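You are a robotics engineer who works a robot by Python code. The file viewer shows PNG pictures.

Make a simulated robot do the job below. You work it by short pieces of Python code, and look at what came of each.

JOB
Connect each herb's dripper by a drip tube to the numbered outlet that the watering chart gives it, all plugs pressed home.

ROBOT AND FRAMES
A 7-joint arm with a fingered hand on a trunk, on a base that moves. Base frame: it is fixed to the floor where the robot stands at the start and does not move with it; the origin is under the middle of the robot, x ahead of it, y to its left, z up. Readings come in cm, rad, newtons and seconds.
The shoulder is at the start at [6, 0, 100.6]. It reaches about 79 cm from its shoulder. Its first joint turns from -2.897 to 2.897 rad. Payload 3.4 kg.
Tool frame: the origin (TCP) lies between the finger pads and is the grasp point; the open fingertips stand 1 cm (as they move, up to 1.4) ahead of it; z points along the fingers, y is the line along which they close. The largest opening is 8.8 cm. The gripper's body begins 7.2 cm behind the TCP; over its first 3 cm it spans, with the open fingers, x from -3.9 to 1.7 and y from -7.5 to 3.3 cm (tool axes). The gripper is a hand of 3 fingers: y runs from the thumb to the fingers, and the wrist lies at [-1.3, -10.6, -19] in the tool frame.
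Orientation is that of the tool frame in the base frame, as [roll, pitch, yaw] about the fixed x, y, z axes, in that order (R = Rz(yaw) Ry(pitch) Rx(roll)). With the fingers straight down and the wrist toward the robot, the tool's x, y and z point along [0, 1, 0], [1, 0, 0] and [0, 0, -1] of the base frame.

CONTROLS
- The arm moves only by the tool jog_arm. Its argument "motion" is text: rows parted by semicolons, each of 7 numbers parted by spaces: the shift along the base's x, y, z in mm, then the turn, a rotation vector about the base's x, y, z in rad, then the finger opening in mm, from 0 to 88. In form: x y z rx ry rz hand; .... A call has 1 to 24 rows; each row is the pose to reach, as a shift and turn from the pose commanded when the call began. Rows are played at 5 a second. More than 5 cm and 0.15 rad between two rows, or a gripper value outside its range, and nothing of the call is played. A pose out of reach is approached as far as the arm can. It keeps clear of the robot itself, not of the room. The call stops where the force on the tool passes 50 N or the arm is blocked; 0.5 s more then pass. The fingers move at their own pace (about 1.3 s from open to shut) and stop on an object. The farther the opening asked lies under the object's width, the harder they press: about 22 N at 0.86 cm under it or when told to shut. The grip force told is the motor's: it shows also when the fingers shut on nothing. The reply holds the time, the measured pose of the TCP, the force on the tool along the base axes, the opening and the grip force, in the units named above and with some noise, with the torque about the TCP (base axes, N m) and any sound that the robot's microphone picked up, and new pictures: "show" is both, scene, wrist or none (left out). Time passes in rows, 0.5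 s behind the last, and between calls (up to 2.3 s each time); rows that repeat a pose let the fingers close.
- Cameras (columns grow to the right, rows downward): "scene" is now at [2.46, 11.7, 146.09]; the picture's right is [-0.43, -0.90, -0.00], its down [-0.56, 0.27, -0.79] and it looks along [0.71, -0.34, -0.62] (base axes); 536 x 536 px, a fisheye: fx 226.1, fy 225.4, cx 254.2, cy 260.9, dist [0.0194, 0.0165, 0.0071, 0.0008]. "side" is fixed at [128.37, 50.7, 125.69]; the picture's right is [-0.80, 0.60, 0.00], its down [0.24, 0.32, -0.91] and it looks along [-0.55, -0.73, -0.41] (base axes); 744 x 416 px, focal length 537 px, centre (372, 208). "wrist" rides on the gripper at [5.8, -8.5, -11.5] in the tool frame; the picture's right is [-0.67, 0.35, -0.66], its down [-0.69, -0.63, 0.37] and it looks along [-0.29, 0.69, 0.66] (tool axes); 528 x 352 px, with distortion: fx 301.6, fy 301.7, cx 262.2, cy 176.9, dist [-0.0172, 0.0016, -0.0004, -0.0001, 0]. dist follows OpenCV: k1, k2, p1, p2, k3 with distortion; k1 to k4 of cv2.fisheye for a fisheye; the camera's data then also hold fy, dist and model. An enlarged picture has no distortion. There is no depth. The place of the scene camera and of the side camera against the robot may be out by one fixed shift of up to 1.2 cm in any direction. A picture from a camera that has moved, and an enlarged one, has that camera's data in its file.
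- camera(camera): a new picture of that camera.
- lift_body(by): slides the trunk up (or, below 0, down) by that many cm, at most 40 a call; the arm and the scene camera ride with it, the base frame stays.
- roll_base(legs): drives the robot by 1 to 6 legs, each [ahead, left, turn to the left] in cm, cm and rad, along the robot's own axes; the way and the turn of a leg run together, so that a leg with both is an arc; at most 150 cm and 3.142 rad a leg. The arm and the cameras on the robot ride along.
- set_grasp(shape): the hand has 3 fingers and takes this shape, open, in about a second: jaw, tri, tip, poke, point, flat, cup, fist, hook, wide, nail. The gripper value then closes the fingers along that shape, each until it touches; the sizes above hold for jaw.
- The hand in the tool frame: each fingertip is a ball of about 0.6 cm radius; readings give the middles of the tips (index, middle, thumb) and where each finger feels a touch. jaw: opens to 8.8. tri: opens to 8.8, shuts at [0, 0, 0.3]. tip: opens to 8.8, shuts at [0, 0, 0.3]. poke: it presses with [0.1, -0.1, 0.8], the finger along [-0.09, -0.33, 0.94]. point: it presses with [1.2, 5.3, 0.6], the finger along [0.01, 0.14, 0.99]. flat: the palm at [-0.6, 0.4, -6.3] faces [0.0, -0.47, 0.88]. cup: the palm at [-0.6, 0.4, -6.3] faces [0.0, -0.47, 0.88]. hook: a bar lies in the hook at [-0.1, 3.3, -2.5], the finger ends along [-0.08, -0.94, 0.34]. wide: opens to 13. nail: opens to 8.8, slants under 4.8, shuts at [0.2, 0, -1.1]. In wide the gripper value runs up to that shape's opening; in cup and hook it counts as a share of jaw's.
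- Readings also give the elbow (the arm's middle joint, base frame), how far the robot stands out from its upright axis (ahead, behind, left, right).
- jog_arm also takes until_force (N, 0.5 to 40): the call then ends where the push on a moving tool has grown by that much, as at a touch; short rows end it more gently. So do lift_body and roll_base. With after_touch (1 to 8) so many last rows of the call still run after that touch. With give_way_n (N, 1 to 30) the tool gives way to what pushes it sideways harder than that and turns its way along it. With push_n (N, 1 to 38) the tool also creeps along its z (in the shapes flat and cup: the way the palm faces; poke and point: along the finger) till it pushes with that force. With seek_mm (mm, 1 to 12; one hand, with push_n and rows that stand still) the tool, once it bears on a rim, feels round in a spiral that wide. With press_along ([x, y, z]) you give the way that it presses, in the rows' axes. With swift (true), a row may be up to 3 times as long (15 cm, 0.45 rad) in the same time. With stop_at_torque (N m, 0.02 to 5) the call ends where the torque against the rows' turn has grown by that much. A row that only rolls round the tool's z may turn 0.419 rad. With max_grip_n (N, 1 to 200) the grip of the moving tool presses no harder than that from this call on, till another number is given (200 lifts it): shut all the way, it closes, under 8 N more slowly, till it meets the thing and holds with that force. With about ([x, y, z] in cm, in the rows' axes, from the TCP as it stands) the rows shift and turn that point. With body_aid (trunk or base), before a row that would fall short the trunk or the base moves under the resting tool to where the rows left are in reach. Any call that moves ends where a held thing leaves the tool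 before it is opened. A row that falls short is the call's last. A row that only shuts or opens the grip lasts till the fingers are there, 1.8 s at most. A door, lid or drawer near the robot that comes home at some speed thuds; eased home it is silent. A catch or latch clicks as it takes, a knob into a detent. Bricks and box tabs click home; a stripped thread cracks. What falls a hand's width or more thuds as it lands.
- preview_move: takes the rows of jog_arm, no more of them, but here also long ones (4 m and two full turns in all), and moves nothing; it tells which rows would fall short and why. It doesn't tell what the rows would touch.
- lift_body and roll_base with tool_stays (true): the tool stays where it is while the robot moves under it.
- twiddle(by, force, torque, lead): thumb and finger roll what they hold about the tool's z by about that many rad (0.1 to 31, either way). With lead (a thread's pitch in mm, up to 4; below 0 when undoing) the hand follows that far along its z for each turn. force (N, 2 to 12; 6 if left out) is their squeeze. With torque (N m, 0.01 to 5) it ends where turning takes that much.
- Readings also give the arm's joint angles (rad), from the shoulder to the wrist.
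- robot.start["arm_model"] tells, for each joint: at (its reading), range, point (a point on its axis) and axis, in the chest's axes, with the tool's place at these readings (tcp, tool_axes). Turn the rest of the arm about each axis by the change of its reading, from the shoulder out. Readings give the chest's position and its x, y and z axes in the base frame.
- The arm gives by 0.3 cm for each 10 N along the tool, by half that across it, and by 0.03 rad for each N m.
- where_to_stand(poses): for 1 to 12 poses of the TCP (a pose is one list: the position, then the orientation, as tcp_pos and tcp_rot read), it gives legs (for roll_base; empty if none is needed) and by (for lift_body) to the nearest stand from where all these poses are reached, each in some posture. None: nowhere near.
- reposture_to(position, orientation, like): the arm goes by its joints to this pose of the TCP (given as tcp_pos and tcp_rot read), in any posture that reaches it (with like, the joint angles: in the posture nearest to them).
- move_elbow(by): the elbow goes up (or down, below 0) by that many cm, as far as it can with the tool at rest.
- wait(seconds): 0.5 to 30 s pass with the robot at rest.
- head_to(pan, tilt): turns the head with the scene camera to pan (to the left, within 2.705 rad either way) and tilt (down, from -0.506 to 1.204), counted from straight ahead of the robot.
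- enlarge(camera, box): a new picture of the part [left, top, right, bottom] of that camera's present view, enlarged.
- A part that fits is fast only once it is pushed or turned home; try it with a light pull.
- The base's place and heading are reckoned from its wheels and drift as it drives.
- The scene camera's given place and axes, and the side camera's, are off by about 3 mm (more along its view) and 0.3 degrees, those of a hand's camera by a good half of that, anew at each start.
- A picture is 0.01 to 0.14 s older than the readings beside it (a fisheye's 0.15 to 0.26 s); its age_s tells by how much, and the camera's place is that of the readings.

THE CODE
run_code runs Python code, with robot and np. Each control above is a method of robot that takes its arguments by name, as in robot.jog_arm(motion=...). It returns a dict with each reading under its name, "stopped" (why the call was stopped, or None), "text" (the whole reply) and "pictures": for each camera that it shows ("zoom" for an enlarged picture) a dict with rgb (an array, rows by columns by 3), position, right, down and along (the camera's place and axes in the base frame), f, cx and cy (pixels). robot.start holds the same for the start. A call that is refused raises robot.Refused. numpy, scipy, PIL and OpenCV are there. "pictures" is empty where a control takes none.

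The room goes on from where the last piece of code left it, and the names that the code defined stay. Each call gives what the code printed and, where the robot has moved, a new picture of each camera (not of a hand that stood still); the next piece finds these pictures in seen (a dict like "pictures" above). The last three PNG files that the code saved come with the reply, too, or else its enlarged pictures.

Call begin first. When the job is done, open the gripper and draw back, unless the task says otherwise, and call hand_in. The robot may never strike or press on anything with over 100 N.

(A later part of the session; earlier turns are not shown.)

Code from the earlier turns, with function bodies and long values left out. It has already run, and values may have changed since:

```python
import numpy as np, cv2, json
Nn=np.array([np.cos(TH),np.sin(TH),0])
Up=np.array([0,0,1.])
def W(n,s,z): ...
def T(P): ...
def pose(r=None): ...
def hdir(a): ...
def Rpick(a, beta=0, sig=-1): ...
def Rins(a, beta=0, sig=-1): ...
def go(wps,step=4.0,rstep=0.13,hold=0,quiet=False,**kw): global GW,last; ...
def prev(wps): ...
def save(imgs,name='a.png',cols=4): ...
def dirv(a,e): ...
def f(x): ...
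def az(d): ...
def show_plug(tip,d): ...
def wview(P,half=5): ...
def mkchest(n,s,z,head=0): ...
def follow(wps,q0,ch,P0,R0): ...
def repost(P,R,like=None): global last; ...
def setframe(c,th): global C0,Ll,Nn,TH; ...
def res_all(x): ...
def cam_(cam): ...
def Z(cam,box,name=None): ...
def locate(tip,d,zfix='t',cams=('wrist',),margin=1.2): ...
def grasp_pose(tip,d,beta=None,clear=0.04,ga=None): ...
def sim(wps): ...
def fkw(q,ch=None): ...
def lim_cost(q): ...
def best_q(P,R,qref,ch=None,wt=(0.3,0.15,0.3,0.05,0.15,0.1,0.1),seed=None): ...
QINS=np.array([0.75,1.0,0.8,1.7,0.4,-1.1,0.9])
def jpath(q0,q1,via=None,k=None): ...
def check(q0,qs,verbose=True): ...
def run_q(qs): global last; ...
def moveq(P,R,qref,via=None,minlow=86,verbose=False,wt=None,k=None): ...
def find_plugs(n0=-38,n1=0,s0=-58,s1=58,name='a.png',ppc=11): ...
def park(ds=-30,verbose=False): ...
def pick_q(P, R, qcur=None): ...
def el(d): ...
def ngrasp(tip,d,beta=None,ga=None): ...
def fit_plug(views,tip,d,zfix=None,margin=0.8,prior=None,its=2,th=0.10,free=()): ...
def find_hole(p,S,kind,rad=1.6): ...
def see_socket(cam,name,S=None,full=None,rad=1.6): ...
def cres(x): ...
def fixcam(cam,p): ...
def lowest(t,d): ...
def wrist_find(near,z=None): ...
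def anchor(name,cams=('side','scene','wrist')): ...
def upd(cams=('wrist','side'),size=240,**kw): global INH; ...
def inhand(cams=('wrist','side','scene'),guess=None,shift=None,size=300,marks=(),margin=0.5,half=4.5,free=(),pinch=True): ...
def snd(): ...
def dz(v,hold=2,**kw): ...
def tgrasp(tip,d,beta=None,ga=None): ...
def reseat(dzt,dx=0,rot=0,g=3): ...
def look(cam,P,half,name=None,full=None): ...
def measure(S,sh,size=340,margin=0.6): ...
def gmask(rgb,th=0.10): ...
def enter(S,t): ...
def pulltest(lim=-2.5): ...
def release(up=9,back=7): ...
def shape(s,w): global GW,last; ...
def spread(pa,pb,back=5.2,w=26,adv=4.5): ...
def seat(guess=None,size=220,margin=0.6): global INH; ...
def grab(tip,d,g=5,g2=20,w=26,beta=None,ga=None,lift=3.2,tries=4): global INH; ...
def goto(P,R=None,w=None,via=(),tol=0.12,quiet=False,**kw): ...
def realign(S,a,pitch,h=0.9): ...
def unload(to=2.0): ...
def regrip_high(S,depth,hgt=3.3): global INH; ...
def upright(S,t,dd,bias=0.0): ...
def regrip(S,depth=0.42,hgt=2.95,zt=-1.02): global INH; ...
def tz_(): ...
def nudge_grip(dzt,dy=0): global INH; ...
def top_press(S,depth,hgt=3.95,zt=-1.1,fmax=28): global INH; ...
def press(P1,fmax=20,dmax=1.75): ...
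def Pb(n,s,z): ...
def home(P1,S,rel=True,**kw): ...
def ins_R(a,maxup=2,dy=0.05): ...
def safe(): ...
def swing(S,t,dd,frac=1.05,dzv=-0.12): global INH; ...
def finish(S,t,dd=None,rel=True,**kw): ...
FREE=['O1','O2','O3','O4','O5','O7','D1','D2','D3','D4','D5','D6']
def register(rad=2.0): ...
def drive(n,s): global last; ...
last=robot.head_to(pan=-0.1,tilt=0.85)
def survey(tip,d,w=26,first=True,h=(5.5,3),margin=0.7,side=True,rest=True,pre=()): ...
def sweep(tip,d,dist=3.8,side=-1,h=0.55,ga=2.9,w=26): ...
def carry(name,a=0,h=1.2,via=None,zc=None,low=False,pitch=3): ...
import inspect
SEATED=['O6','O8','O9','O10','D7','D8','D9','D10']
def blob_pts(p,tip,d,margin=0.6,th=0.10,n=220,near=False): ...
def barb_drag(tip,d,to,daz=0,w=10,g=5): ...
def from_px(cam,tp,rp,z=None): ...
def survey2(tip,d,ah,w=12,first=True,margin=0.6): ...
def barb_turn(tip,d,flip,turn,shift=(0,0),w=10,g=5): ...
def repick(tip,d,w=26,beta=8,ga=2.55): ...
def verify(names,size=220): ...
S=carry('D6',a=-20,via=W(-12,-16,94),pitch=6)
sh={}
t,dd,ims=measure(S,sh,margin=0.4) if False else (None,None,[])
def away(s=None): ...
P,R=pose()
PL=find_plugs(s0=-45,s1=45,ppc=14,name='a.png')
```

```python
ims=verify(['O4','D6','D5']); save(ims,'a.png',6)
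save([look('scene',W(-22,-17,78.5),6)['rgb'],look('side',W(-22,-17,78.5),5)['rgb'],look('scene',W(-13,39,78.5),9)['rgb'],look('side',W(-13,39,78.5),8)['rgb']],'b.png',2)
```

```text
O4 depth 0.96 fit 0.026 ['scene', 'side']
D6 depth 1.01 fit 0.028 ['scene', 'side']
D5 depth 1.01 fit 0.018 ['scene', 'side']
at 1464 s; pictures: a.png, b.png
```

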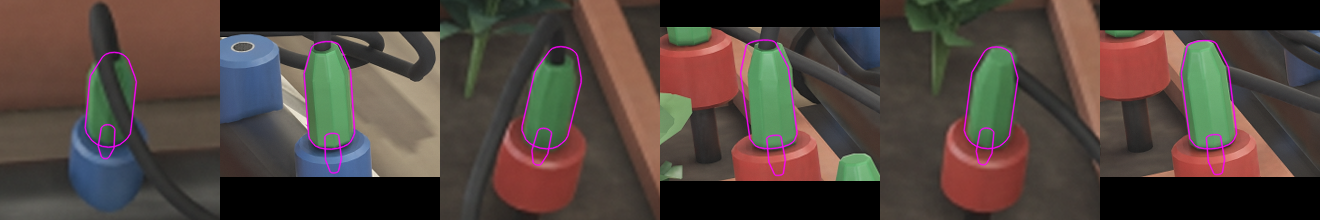

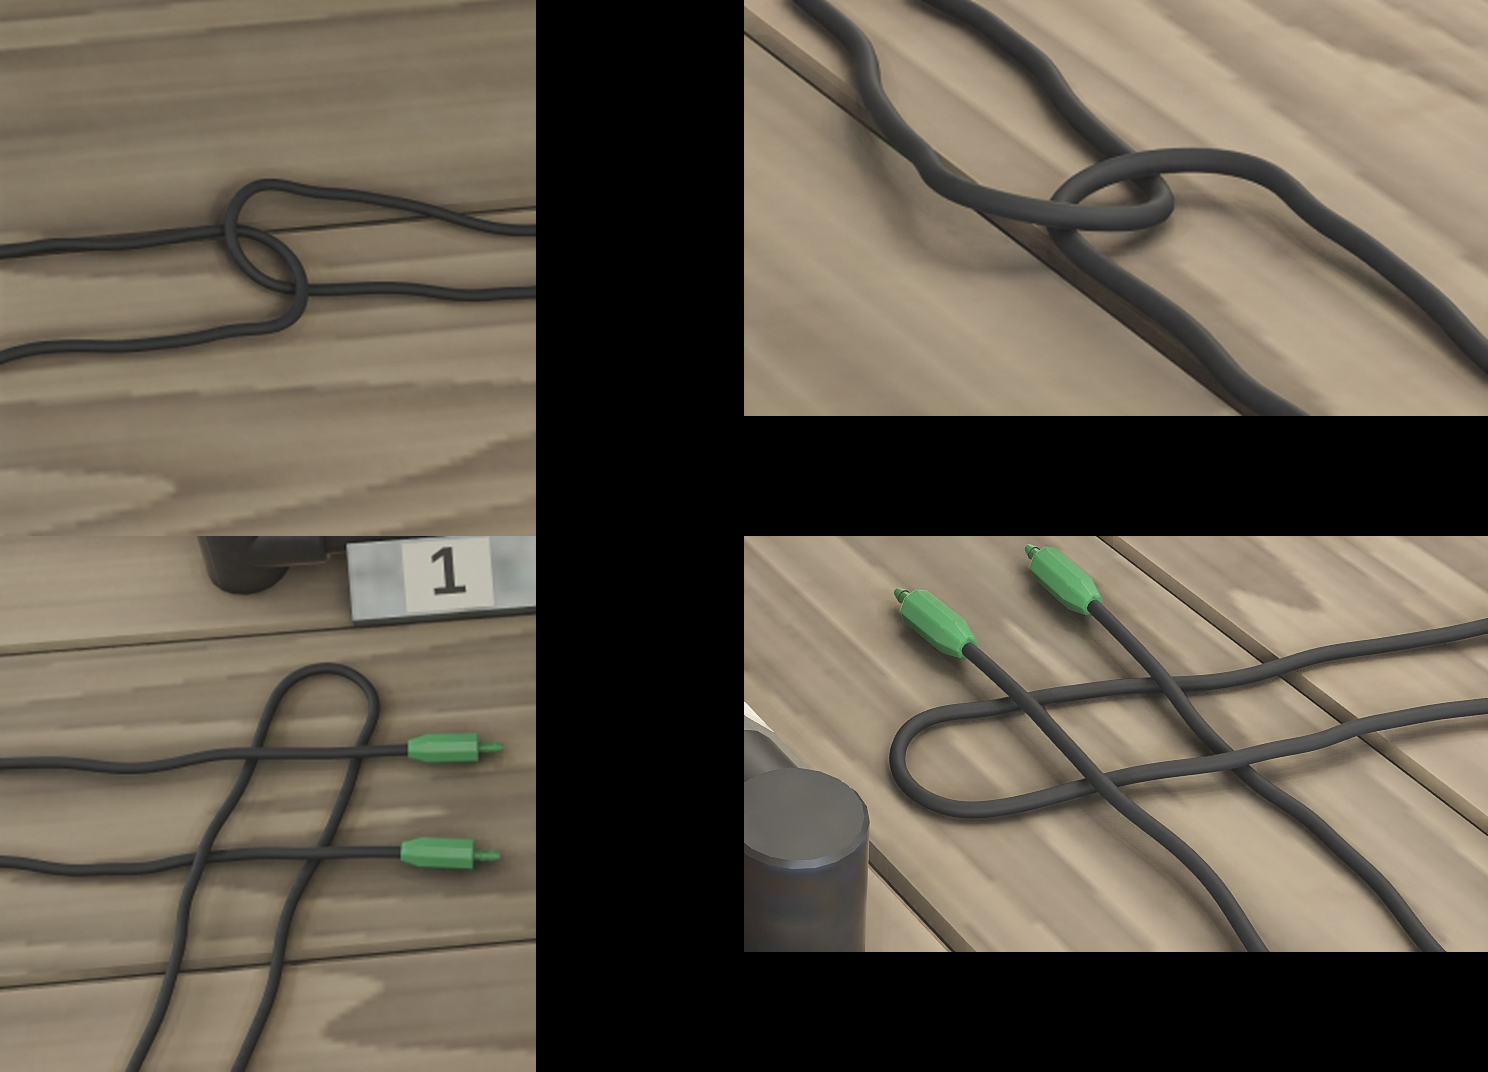

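```python
tip,d=PL[3]
tip,d,ims=survey(tip,d,first=True,w=24,margin=0.7)
if survey.err<0.03: ims+=grab(tip,d,w=24,beta=8,ga=2.55)
save(ims,'a.png',4)
S=carry('O5',a=0,via=W(-17,3,89),pitch=4)
sh={}
t,dd,ims=measure(S,sh); save(ims,'b.png',3); save([look('scene',S-1*Up-3*Nn,11)['rgb'],look('side',S+0*Up-4*Nn,8)['rgb']],'c.png',2)
```

```text
t 1468.6 stop None T [-22.32   7.02  89.7 ] F [0.3, 0.9, -0.5] w 2.63 g 0.1 q [ 0.78  0.98  1.02  1.67  2.46 -1.67  0.17]
fit 0.018 low 0.00 tip [-22.67   9.2   78.75] az 105.5 el -0.1
down True [ 0.07  0.   -0.05] [0.5, -0.9, 0.8] [[0.52, 1.56, -0.35], None, None]
seat z -0.98 tipx -2.22 beta 11.4 fit 0.028 w 0.85 g 3.1 touch z [-1.09, None, -1.19]
seat z -1.29 tipx -2.03 beta 10.8 fit 0.034 w 0.64 g 20.0 touch z [-1.09, None, -1.19]
t 1487.3 stop None T [ 1.15  3.24 87.51] F [0.0, -0.1, -0.8] w 0.59 g 20.3 q [ 0.25  1.16  0.37  1.73  0.57 -1.4   0.98] touch: [[0.39, 0.38, -1.06], -, [0.32, -0.79, -1.19]]
inhand 0.028 ['wrist', 'side', 'scene'] tip_tool [-2.39 -0.35 -1.08] d_tool [-0.99 -0.07  0.07] T [-0.35  3.46 85.34] d [-0.11  0.02 -0.99]
   beta 4.3 at pinch [ 0.25 -0.16 -1.28] w 0.59 g 20.3 [[0.29, 0.65, -1.04], [0.29, -1.11, -1.18]]
   tip-hole [-0.35 -0.03  0.99]
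at 1490 s; pictures: scene, wrist, side, a.png, b.png, c.png
```

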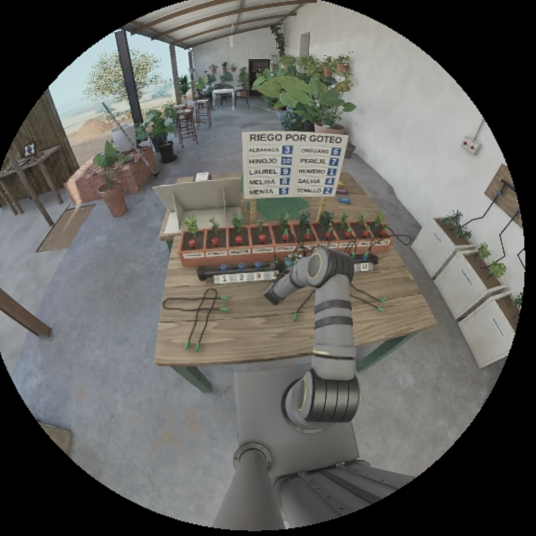

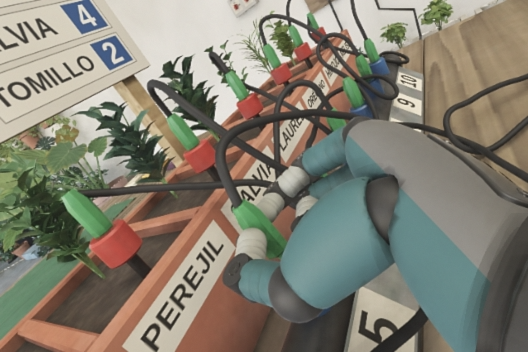

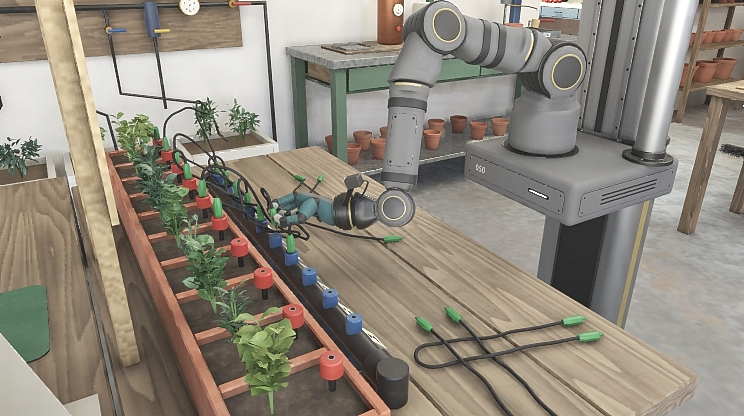

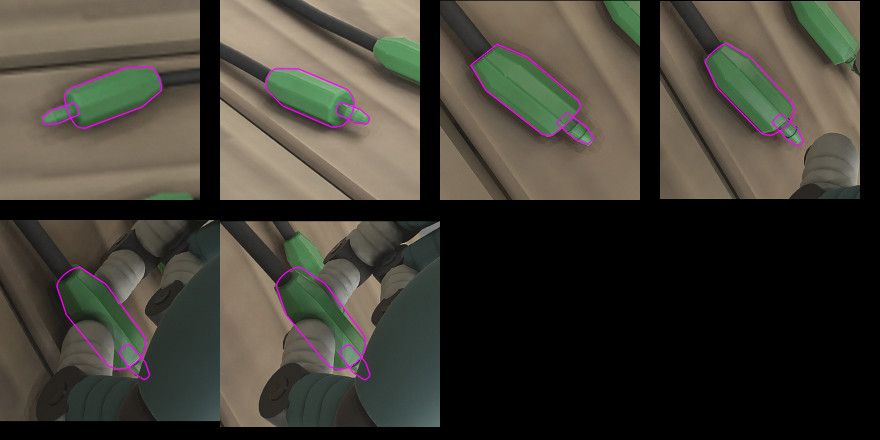

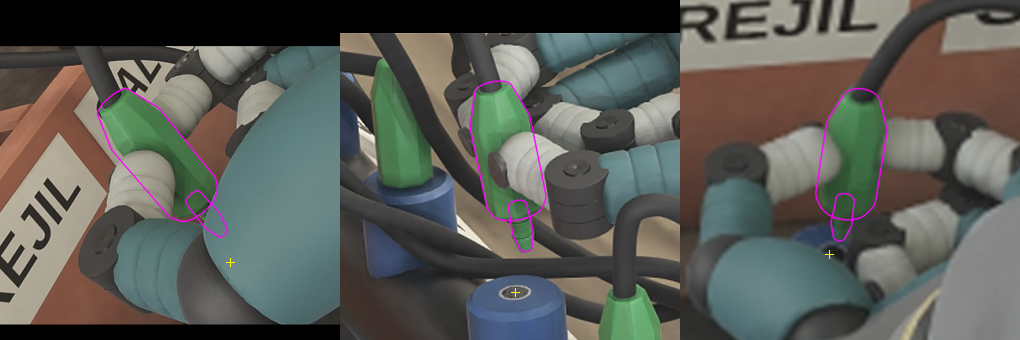

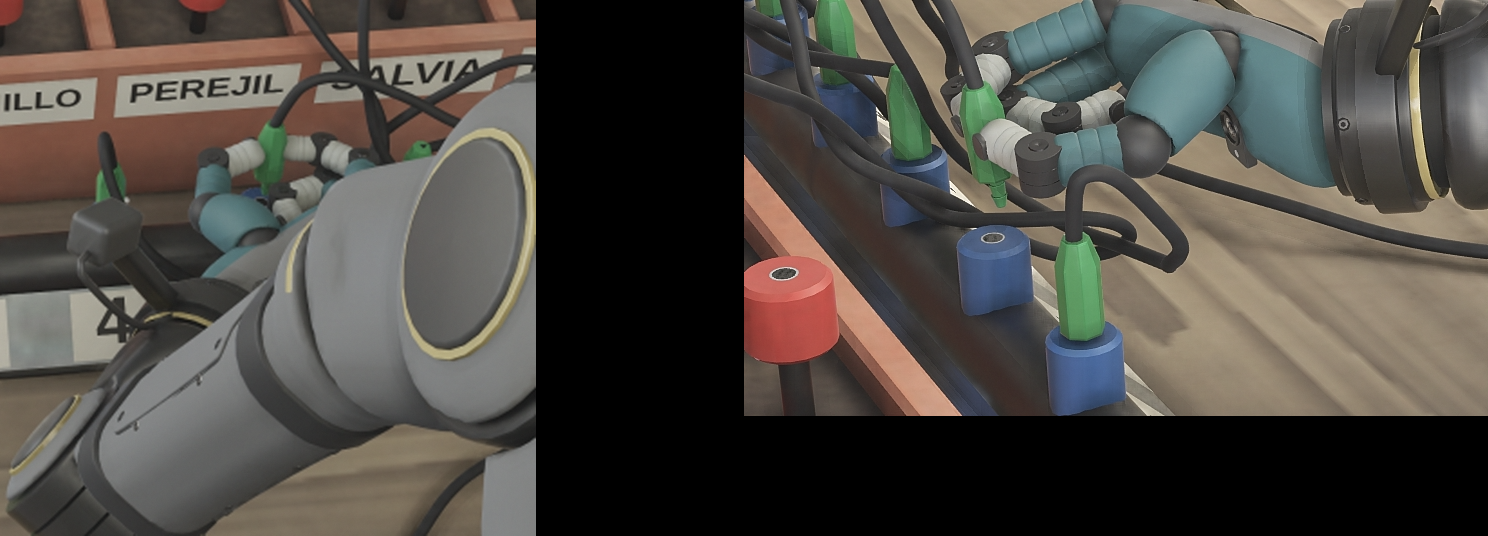

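```python
im=finish(S,t,dd,rel=False)
SEATED.append('O5'); FREE.remove('O5')
def release(up=9,back=7,side=0):
    go([(None,None,26)],hold=4,quiet=True)
    P,R=pose(); h=R[:,2]*[1,1,0]; h/=np.linalg.norm(h); l=np.cross(Up,h)
    go([(P-2.0*h+0.4*Up,R,26),(P-4.5*h+2.0*Up+0.5*side*l,R,26),(P-back*h+up*Up+side*l,R,26)],step=1.0,until_force=3.5)
    if last['stopped']: raise RuntimeError('caught?')
release(up=8,back=9)
away(6)
PL=find_plugs(s0=-45,s1=45,ppc=14,name='a.png'); save([look('scene',W(0,2,86),13)['rgb'],look('side',W(0,2,86),9)['rgb']],'b.png',2)
```

```text
entered depth 0.59 xy [ 0.25 -0.06] [-0.3, 0.1, 1.9] 0.61 [[0.25, 0.41, -1.05], None, [0.32, -0.8, -1.22]] stopped in row 9: the force on the tool 
swing [-0.3   0.15 -0.08] [0.1, 1.1, 2.0] None 0.58
inhand 0.028 ['wrist', 'side', 'scene'] tip_tool [-2.27 -0.14 -1.06] d_tool [-0.99 -0.    0.12] T [-0.02  3.41 83.99] d [-0.07 -0.05 -1.  ]
   beta 6.7 at pinch [ 0.25 -0.14 -1.36] w 0.55 g 20.4 [[0.33, 0.72, -1.02], [0.18, -1.12, -1.24]]
   tip-hole [-0.02 -0.08 -0.36]
press 0.55:6.2 0.73:11.2 0.84:13.6 1.35:11.2heard: snap 1.26:14.1 F [-2.24, -0.85, 14.1] 0.57 None
pull 85.31:6.5 85.33:-0.9 85.49:-3.9
t 1509.4 stop None T [-7.61  3.5  93.36] F [0.4, -0.1, 1.0] w 2.67 g 0.0 q [ 0.32  0.84  0.43  2.21  0.62 -1.53  1.08]
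t 1514.7 stop None T [-12.98   5.96 103.13] F [-1.8, -0.7, -1.0] w 2.67 g 0.1 q [ 0.36  0.35  0.61  2.52  0.9  -1.4   1.03]
t 1521.3 stop None T [-32.13 -19.84 101.15] F [-0.4, -0.6, -0.3] w 2.66 g 0.2 q [ 1.72  0.26  1.24  2.14  1.9  -1.1  -1.89]
0:(-11.6,29.1,-95,A5.0) 1:(-16.9,29.4,-99,A5.0) 2:(-23.5,6.5,172,A4.6) 3:(-21.9,-30.7,119,A2.4) 4:(-26.2,-32.5,-126,A5.5) 5:(-33.4,42.3,164,A4.5)
at 1521 s; pictures: scene, wrist, side, c.png, a.png, b.png
```

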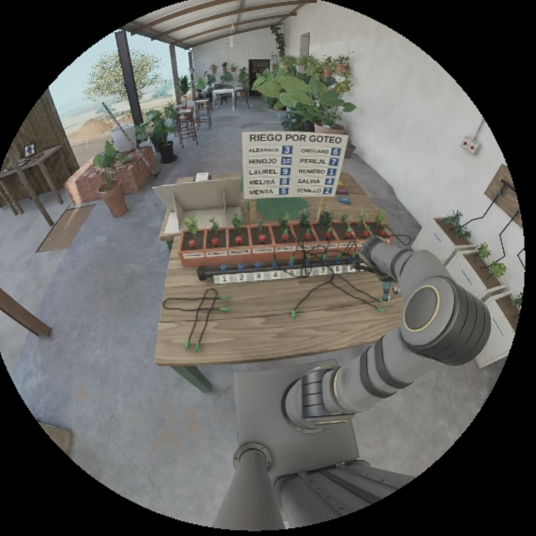

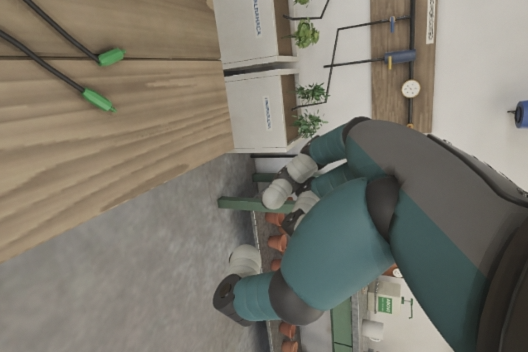

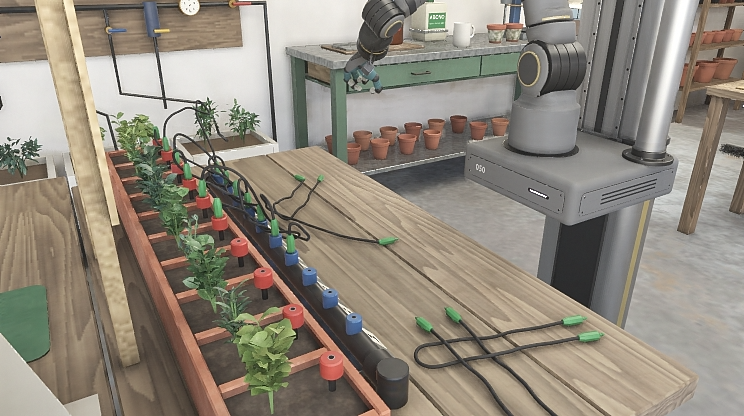

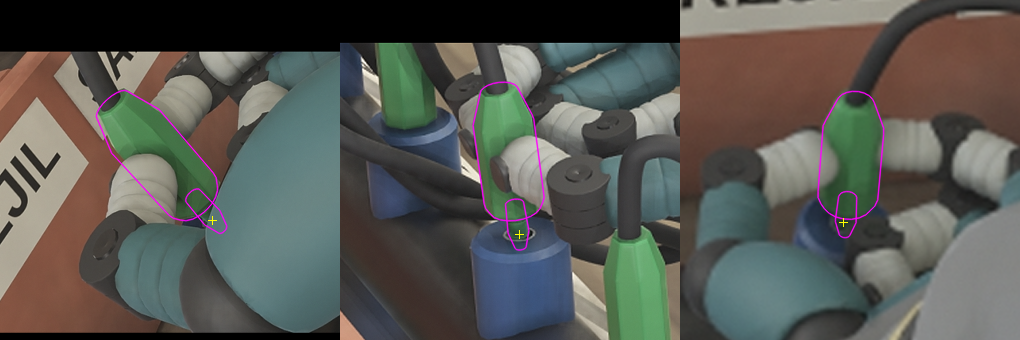

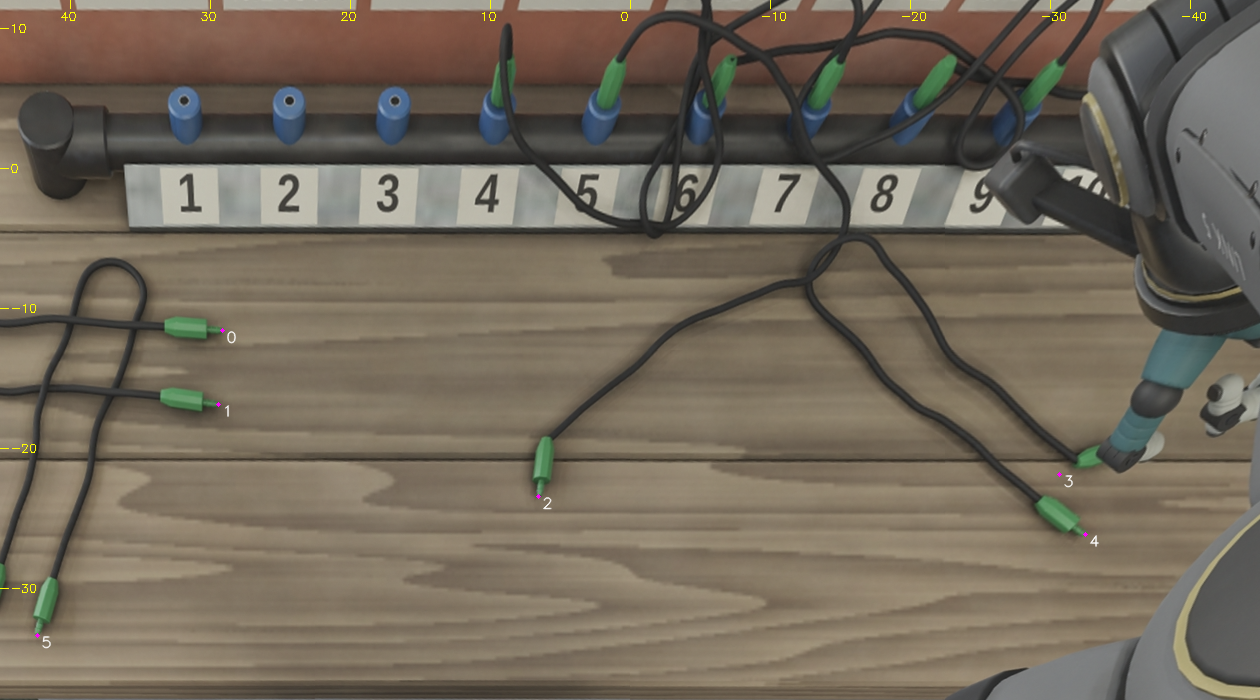

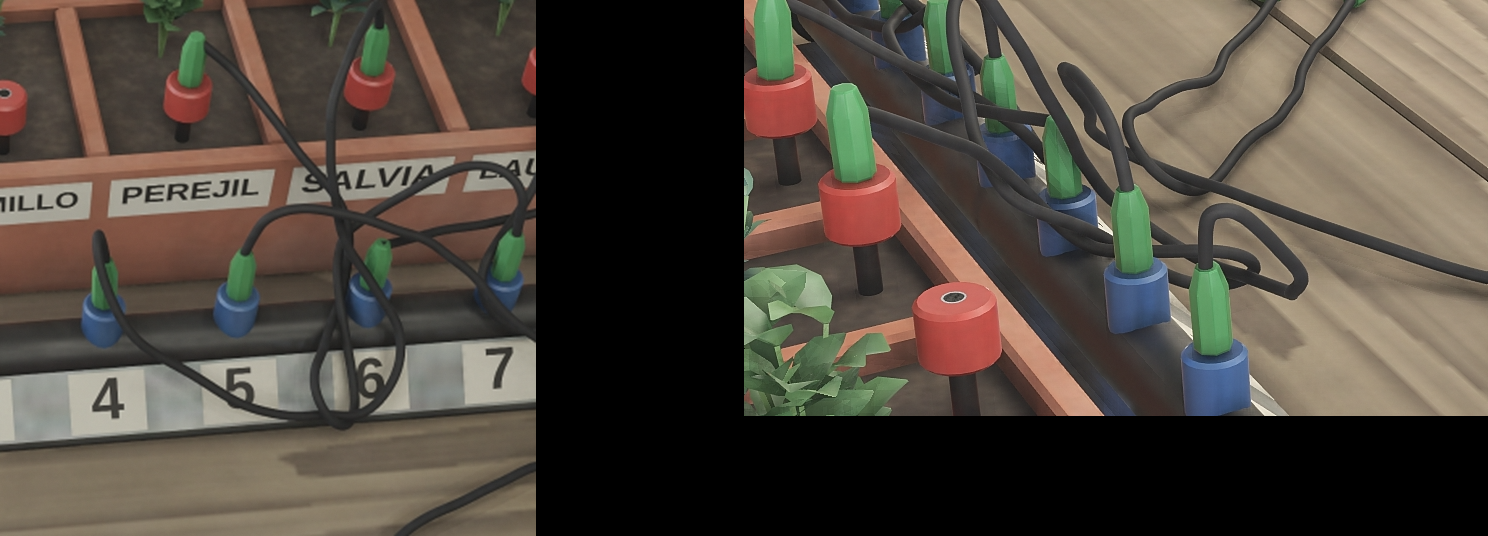

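```python
tip,d=wrist_find(W(-20,-34,78.8)); show_plug(tip,d)
P,R=tgrasp(tip,d); print(pick_q(P,R))
print(best_q(W(1.3,24.4,85),Rins(5,5),QINS))
save([look('side',tip-2*d,6)['rgb'],look('scene',W(-7,-14,79),6)['rgb']],'a.png',2)
```

```text
blob [-20.56 -33.46  78.9 ] az -73
  blob [-24.84 -30.51  78.9 ] az -126
tip [-19.9  -35.67  78.9 ] az -73.4 el -0.0
(array([ 1.35,  1.33,  0.53,  1.01,  0.2 ,  0.72, -1.72]), 0.027716821928224236)
(array([-0.26,  1.41,  0.41,  1.33,  0.83, -1.53,  0.95]), 0.000520182482943994, 0.0600701826851982)
at 1521 s; pictures: a.png
```

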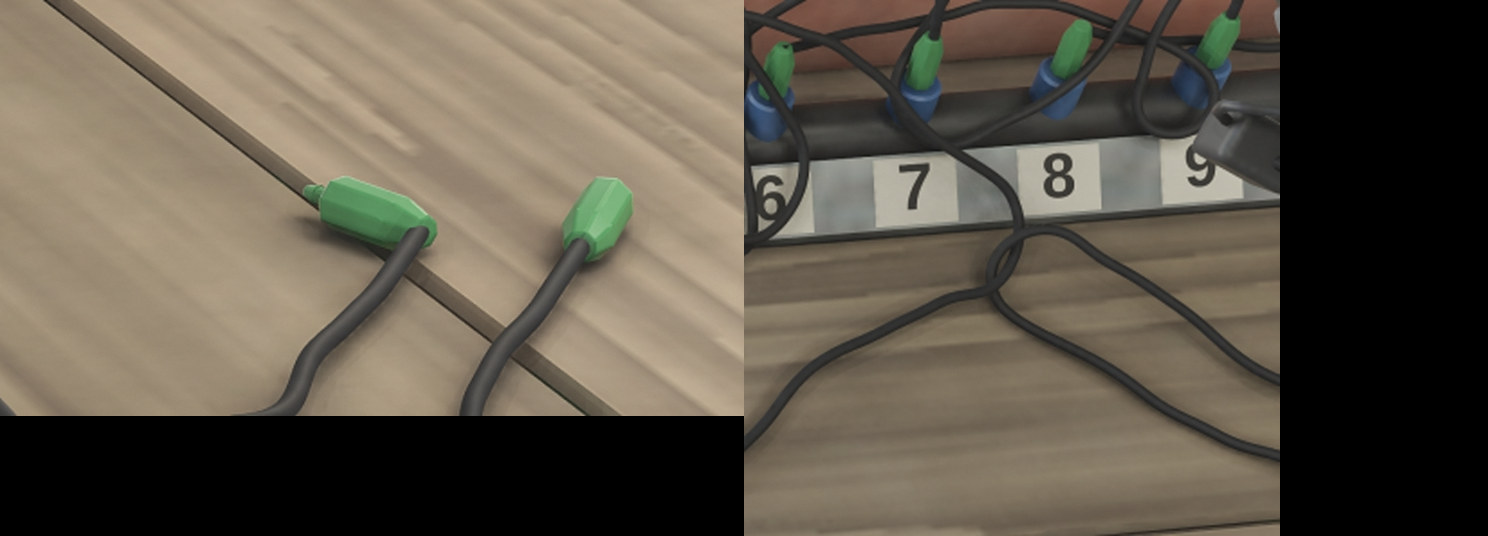

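```python
q,c=pick_q(P,R); moveq(P+12*Up,R,q)
print(prev([(P+5.5*Up+4*R[:,1]-5*R[:,0],R,24),(P+3*Up,R,24),(P-0.9*Up,R,24)])[:200])
tip,d,ims=survey(tip,d,first=False,w=24,margin=0.8)
if survey.err<0.03: ims+=grab(tip,d,w=24,beta=8,ga=2.55)
save(ims,'a.png',4)
```

```text
t 1526.5 stop None T [-20.38 -33.55  89.68] F [-0.1, -0.7, 0.4] w 2.66 g 0.0 q [ 1.36  1.02  0.5   1.13  0.27  0.84 -1.62]
would fall short: row 1 (row 1: the arm is stretched; short by 0.8 cm and 0.0 rad; another posture of the arm reaches the last pose; with body_aid the robot looks for a place from which the rows are i
Traceback (most recent call last):
  File "code144", line 3, in <module>
    tip,d,ims=survey(tip,d,first=False,w=24,margin=0.8)
              ~~~~~~^^^^^^^^^^^^^^^^^^^^^^^^^^^^^^^^^^^
  File "code99", line 8, in survey
    go([(P+h[0]*Up+4*R[:,1]-5*R[:,0],R,w)],hold=2,quiet=True); safe(); vs.append(look('wrist',c,4.5))
                                                               ~~~~^^
  File "code86", line 3, in safe
    if 'out of reach' in last['text']: raise RuntimeError('fell short: '+[l for l in last['text'].split('\n') if 'out of reach' in l][0])
                                       ^^^^^^^^^^^^^^^^^^^^^^^^^^^^^^^^^^^^^^^^^^^^^^^^^^^^^^^^^^^^^^^^^^^^^^^^^^^^^^^^^^^^^^^^^^^^^^^^^^
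RuntimeError: fell short: out of reach, approached as far as the arm can: row 3 (row 3: the arm is stretched; short by 0.8 cm and 0.0 rad)
at 1528 s; pictures: scene, wrist, side
```

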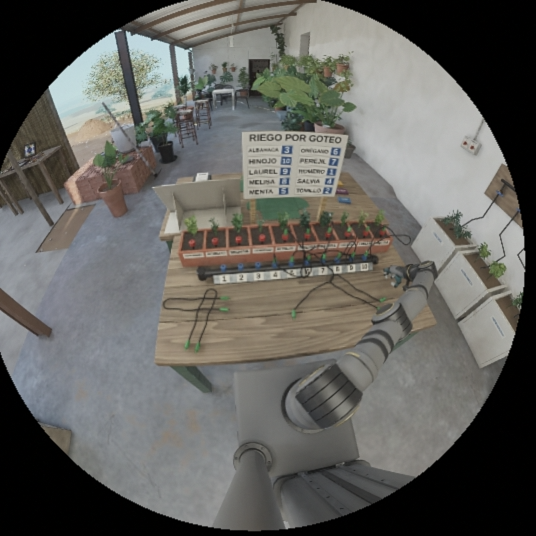

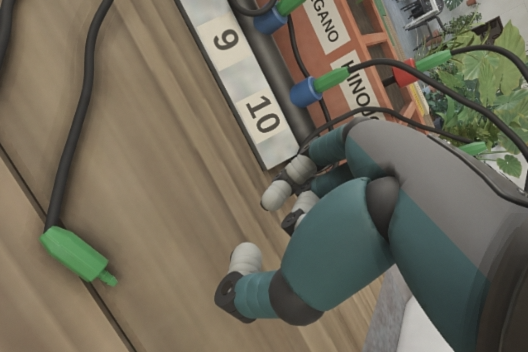

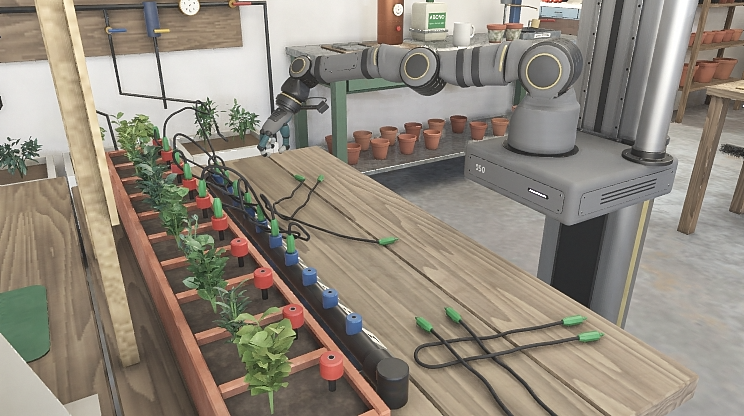

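```python
src=inspect.getsource(survey).replace("pre=()):","pre=(),off=(4,5)):").replace("+4*R[:,1]-5*R[:,0]","+off[0]*R[:,1]-off[1]*R[:,0]")
exec(src)
v0=look('wrist',tip-2*d,4.5)
tip,d,ims=survey(tip,d,first=False,w=24,margin=0.8,pre=[v0],off=(3,1))
print(prev([(tgrasp(tip,d)[0]-0.9*Up,tgrasp(tip,d)[1],24)])[:100])
if survey.err<0.03: ims+=grab(tip,d,w=24,beta=8,ga=2.55)
save(ims,'a.png',4)
```

```text
fit 0.030 low -0.13 tip [-19.9  -35.8   78.64] az -72.4 el 0.4
every row is in reach
fingertips at the last pose, as now bent (base frame): [[69.3, -59.9, 77.8], [
at 1530 s; pictures: scene, wrist, side, a.png
```

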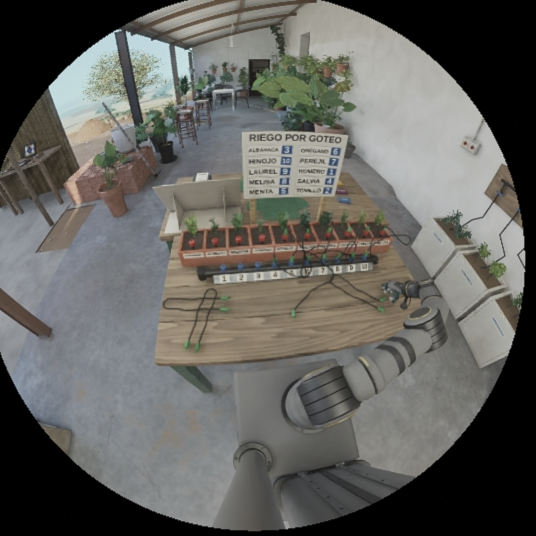

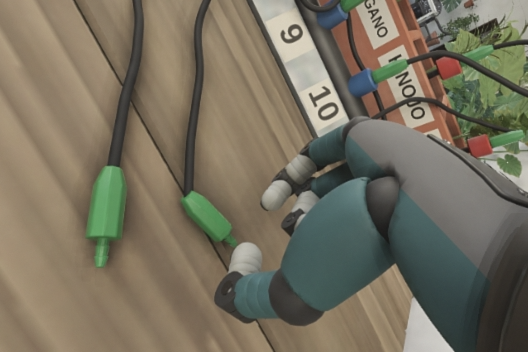

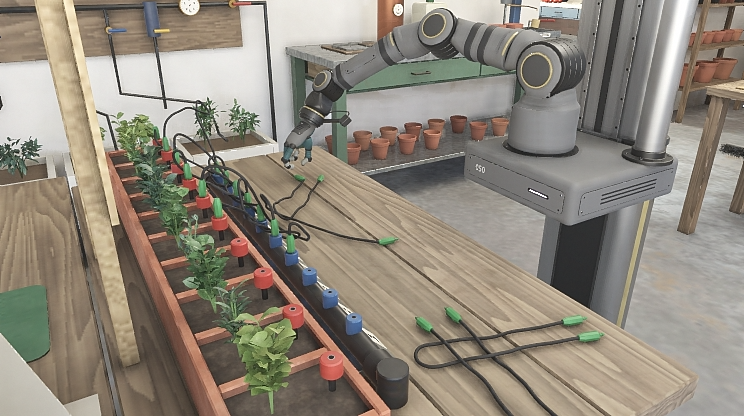

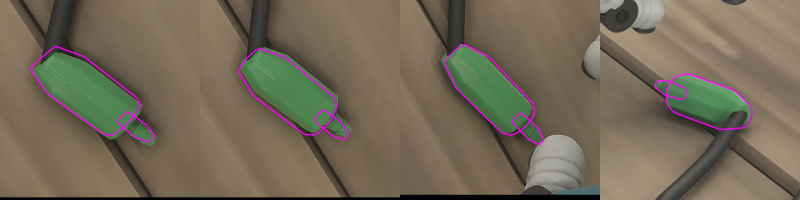

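```python
ims=grab(tip,d,w=24,beta=8,ga=2.55); save(ims,'a.png',4)
wps=[(W(-20,-28,88),Rpick(-90,5),0),(W(-18,-21,95),Rpick(-120,0),0),(W(-17,-10,99),Rpick(-155,-15),0),(W(-15,3,95),Rpick(-180,-35),0)]
print(prev(wps)[:300])
```

```text
down True [-0.17 -0.1  -0.07] [-0.3, 0.1, 1.7] [[0.48, 1.5, -0.36], None, None]
seat z -1.03 tipx -2.02 beta 7.0 fit 0.026 w 0.8 g 3.5 touch z [-1.09, None, -1.14]
seat z -1.01 tipx -2.27 beta 5.2 fit 0.028 w 0.6 g 19.8 touch z [-0.99, None, -1.26]
every row is in reach
fingertips at the last pose, as now bent (base frame): [[76.8, -25.5, 96.2], [73.9, -24.2, 98.8], [76.8, -23.7, 96.3]]
at 1539 s; pictures: scene, wrist, side, a.png
```

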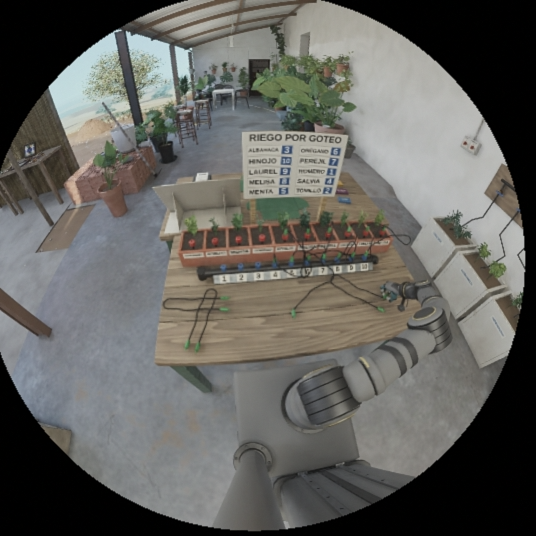

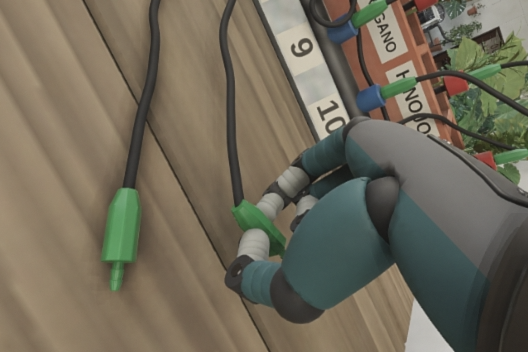

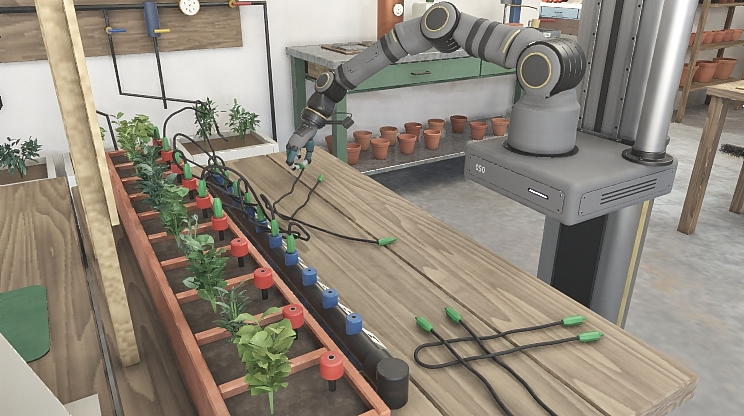

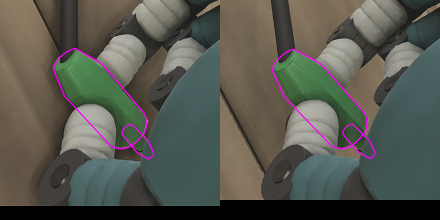

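```python
full=wps+[(W(-10,16,92),Rins(5,20),0),(W(-4,24,91),Rins(5,5),0),(W(1.3,24.4,85),Rins(5,5),0)]
print(prev(full)[:300])
go(wps,step=2.0,rstep=0.09); safe()
z,im=seat()
save([im,look('scene',W(-12,-10,82),22)['rgb']],'a.png',2)
```

```text
every row is in reach
fingertips at the last pose, as now bent (base frame): [[94.7, -5.9, 85.5], [90.8, -4.9, 84.9], [94.5, -4.1, 85.5]]
t 1545.6 stop None T [-14.99   3.09  95.05] F [-1.2, -0.1, 0.3] w 0.5 g 20.0 q [-1.4   0.81 -1.39  2.36  0.14  0.18  1.9 ] touch: [[0.32, 0.4, -0.99], -, [0.28, -0.76, -1.09]]
seat z -0.95 tipx -2.27 beta 7.0 fit 0.027 w 0.5 g 20.0 touch z [-0.99, None, -1.09]
at 1546 s; pictures: scene, wrist, side, a.png
```

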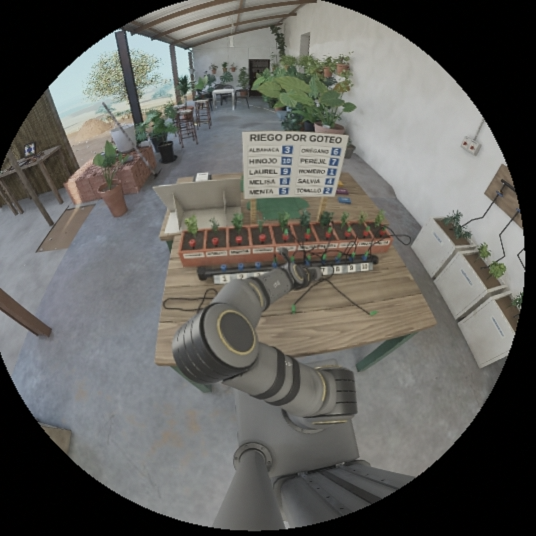

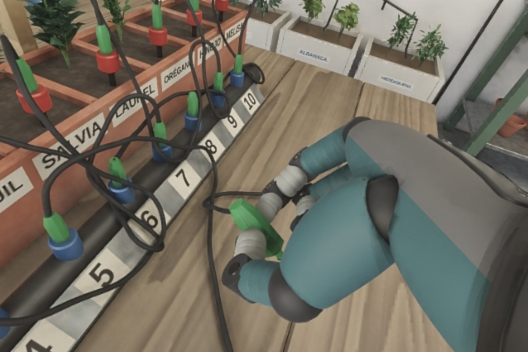

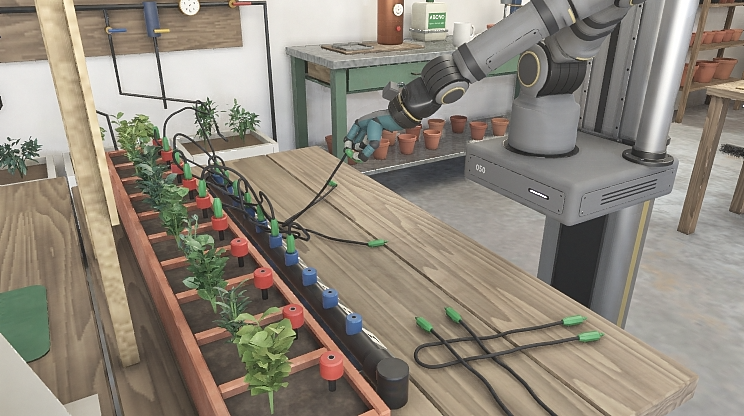

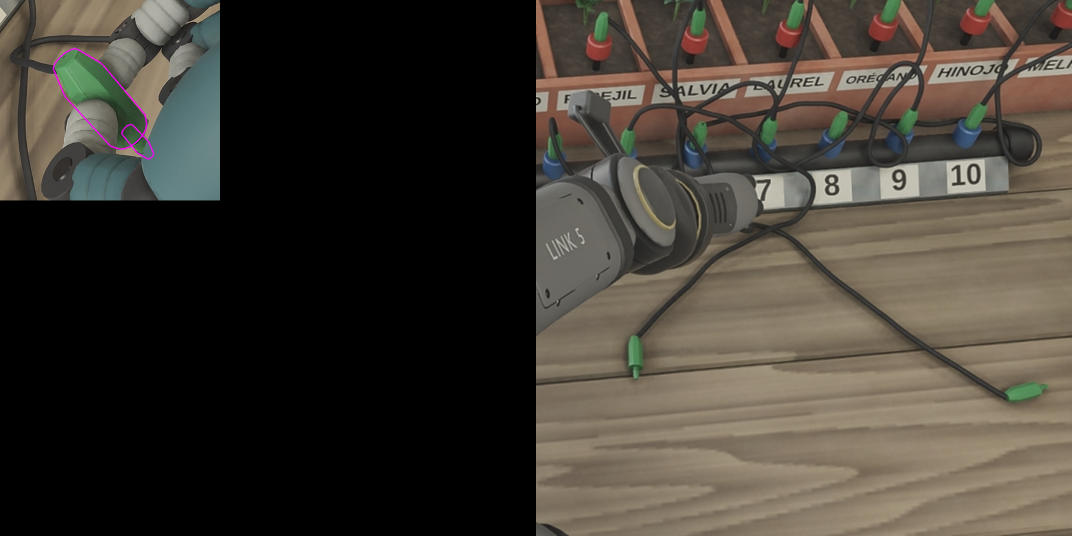

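```python
q0=np.array(last['joint angles']); Pa,Ra=W(-11,13,93),Rins(5,25)
q1,e,c=best_q(Pa,Ra,QINS); print(q1,e)
qs=jpath(q0,q1,W(-13,8,94.5),k=6); check(q0,qs,True)
```

```text
[ 0.39  0.8   0.8   2.32  0.88 -1.51  0.79] 0.004640635198315053
   [-1.37  0.66 -1.36  2.42  0.26 -0.02  1.71] tcp [-14.23   4.72  94.8 ] low 93.9 plugdir [-0.69 -0.02 -0.73] wr [-28.38  12.31 109.51] el [-48.49  25.95 129.17]
   [-0.81  0.25 -0.84  2.51  0.4  -0.36  1.53] tcp [-13.57   6.37  94.54] low 91.7 plugdir [-0.53  0.24 -0.81] wr [-30.45   9.78 107.86] el [-47.26  14.99 133.69]
   [-0.49  0.31 -0.41  2.53  0.55 -0.68  1.35] tcp [-12.92   8.02  94.23] low 93.7 plugdir [-0.43  0.1  -0.9 ] wr [-31.53  12.19 104.75] el [-44.9   14.36 132.92]
   [-0.19  0.42  0.01  2.5   0.69 -1.    1.17] tcp [-12.27   9.68  93.87] low 93.4 plugdir [-0.34 -0.03 -0.94] wr [-31.82  15.09 101.8 ] el [-41.62  13.03 131.41]
   [ 0.11  0.59  0.42  2.42  0.83 -1.3   0.98] tcp [-11.62  11.34  93.45] low 92.8 plugdir [-0.28 -0.08 -0.96] wr [-31.13  18.68  99.75] el [-38.02   9.9  128.95]
   [ 0.39  0.8   0.8   2.32  0.88 -1.51  0.79] tcp [-11.  13.  93.] low 92.2 plugdir [-0.31 -0.03 -0.95] wr [-29.59  22.    99.88] el [-35.38   4.97 125.44]
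at 1546 s; pictures: none, as the robot has not moved
```

```python
run_q(qs); safe()
z,im=seat()
S=carry('O2',a=5,via=W(-9,18,92),pitch=4)
sh={}
t,dd,ims=measure(S,sh); save(ims,'b.png',3); save([look('scene',W(-10,5,82),26)['rgb'],look('side',S+0*Up-4*Nn,9)['rgb']],'c.png',2)
```

```text
t 1556.6 stop None T [-11.06  12.93  92.88] F [0.3, -0.4, 0.3] w 0.45 g 19.7 q [ 0.35  0.78  0.76  2.31  0.9  -1.49  0.81] touch: [[0.3, 0.38, -1.11], -, [0.23, -0.77, -1.23]]
seat z -1.12 tipx -1.98 beta -1.1 fit 0.022 w 0.45 g 19.7 touch z [-1.11, None, -1.23]
t 1563.1 stop None T [ 1.35 24.45 87.54] F [0.1, 0.0, -0.9] w 0.45 g 19.8 q [-0.15  1.39  0.54  1.39  0.69 -1.62  0.85] touch: [[0.31, 0.43, -1.16], -, [0.15, -0.74, -1.08]]
inhand 0.030 ['wrist', 'side', 'scene'] tip_tool [-2.33  0.19 -1.06] d_tool [-0.99  0.09  0.08] T [ 0.15 24.04 85.31] d [ 0.02 -0.13 -0.99]
   beta 4.8 at pinch [ 0.25 -0.03 -1.28] w 0.45 g 19.8 [[0.33, 0.63, -1.14], [0.09, -1.13, -1.21]]
   tip-hole [ 0.15 -0.36  0.96]
at 1563 s; pictures: scene, wrist, side, b.png, c.png
```

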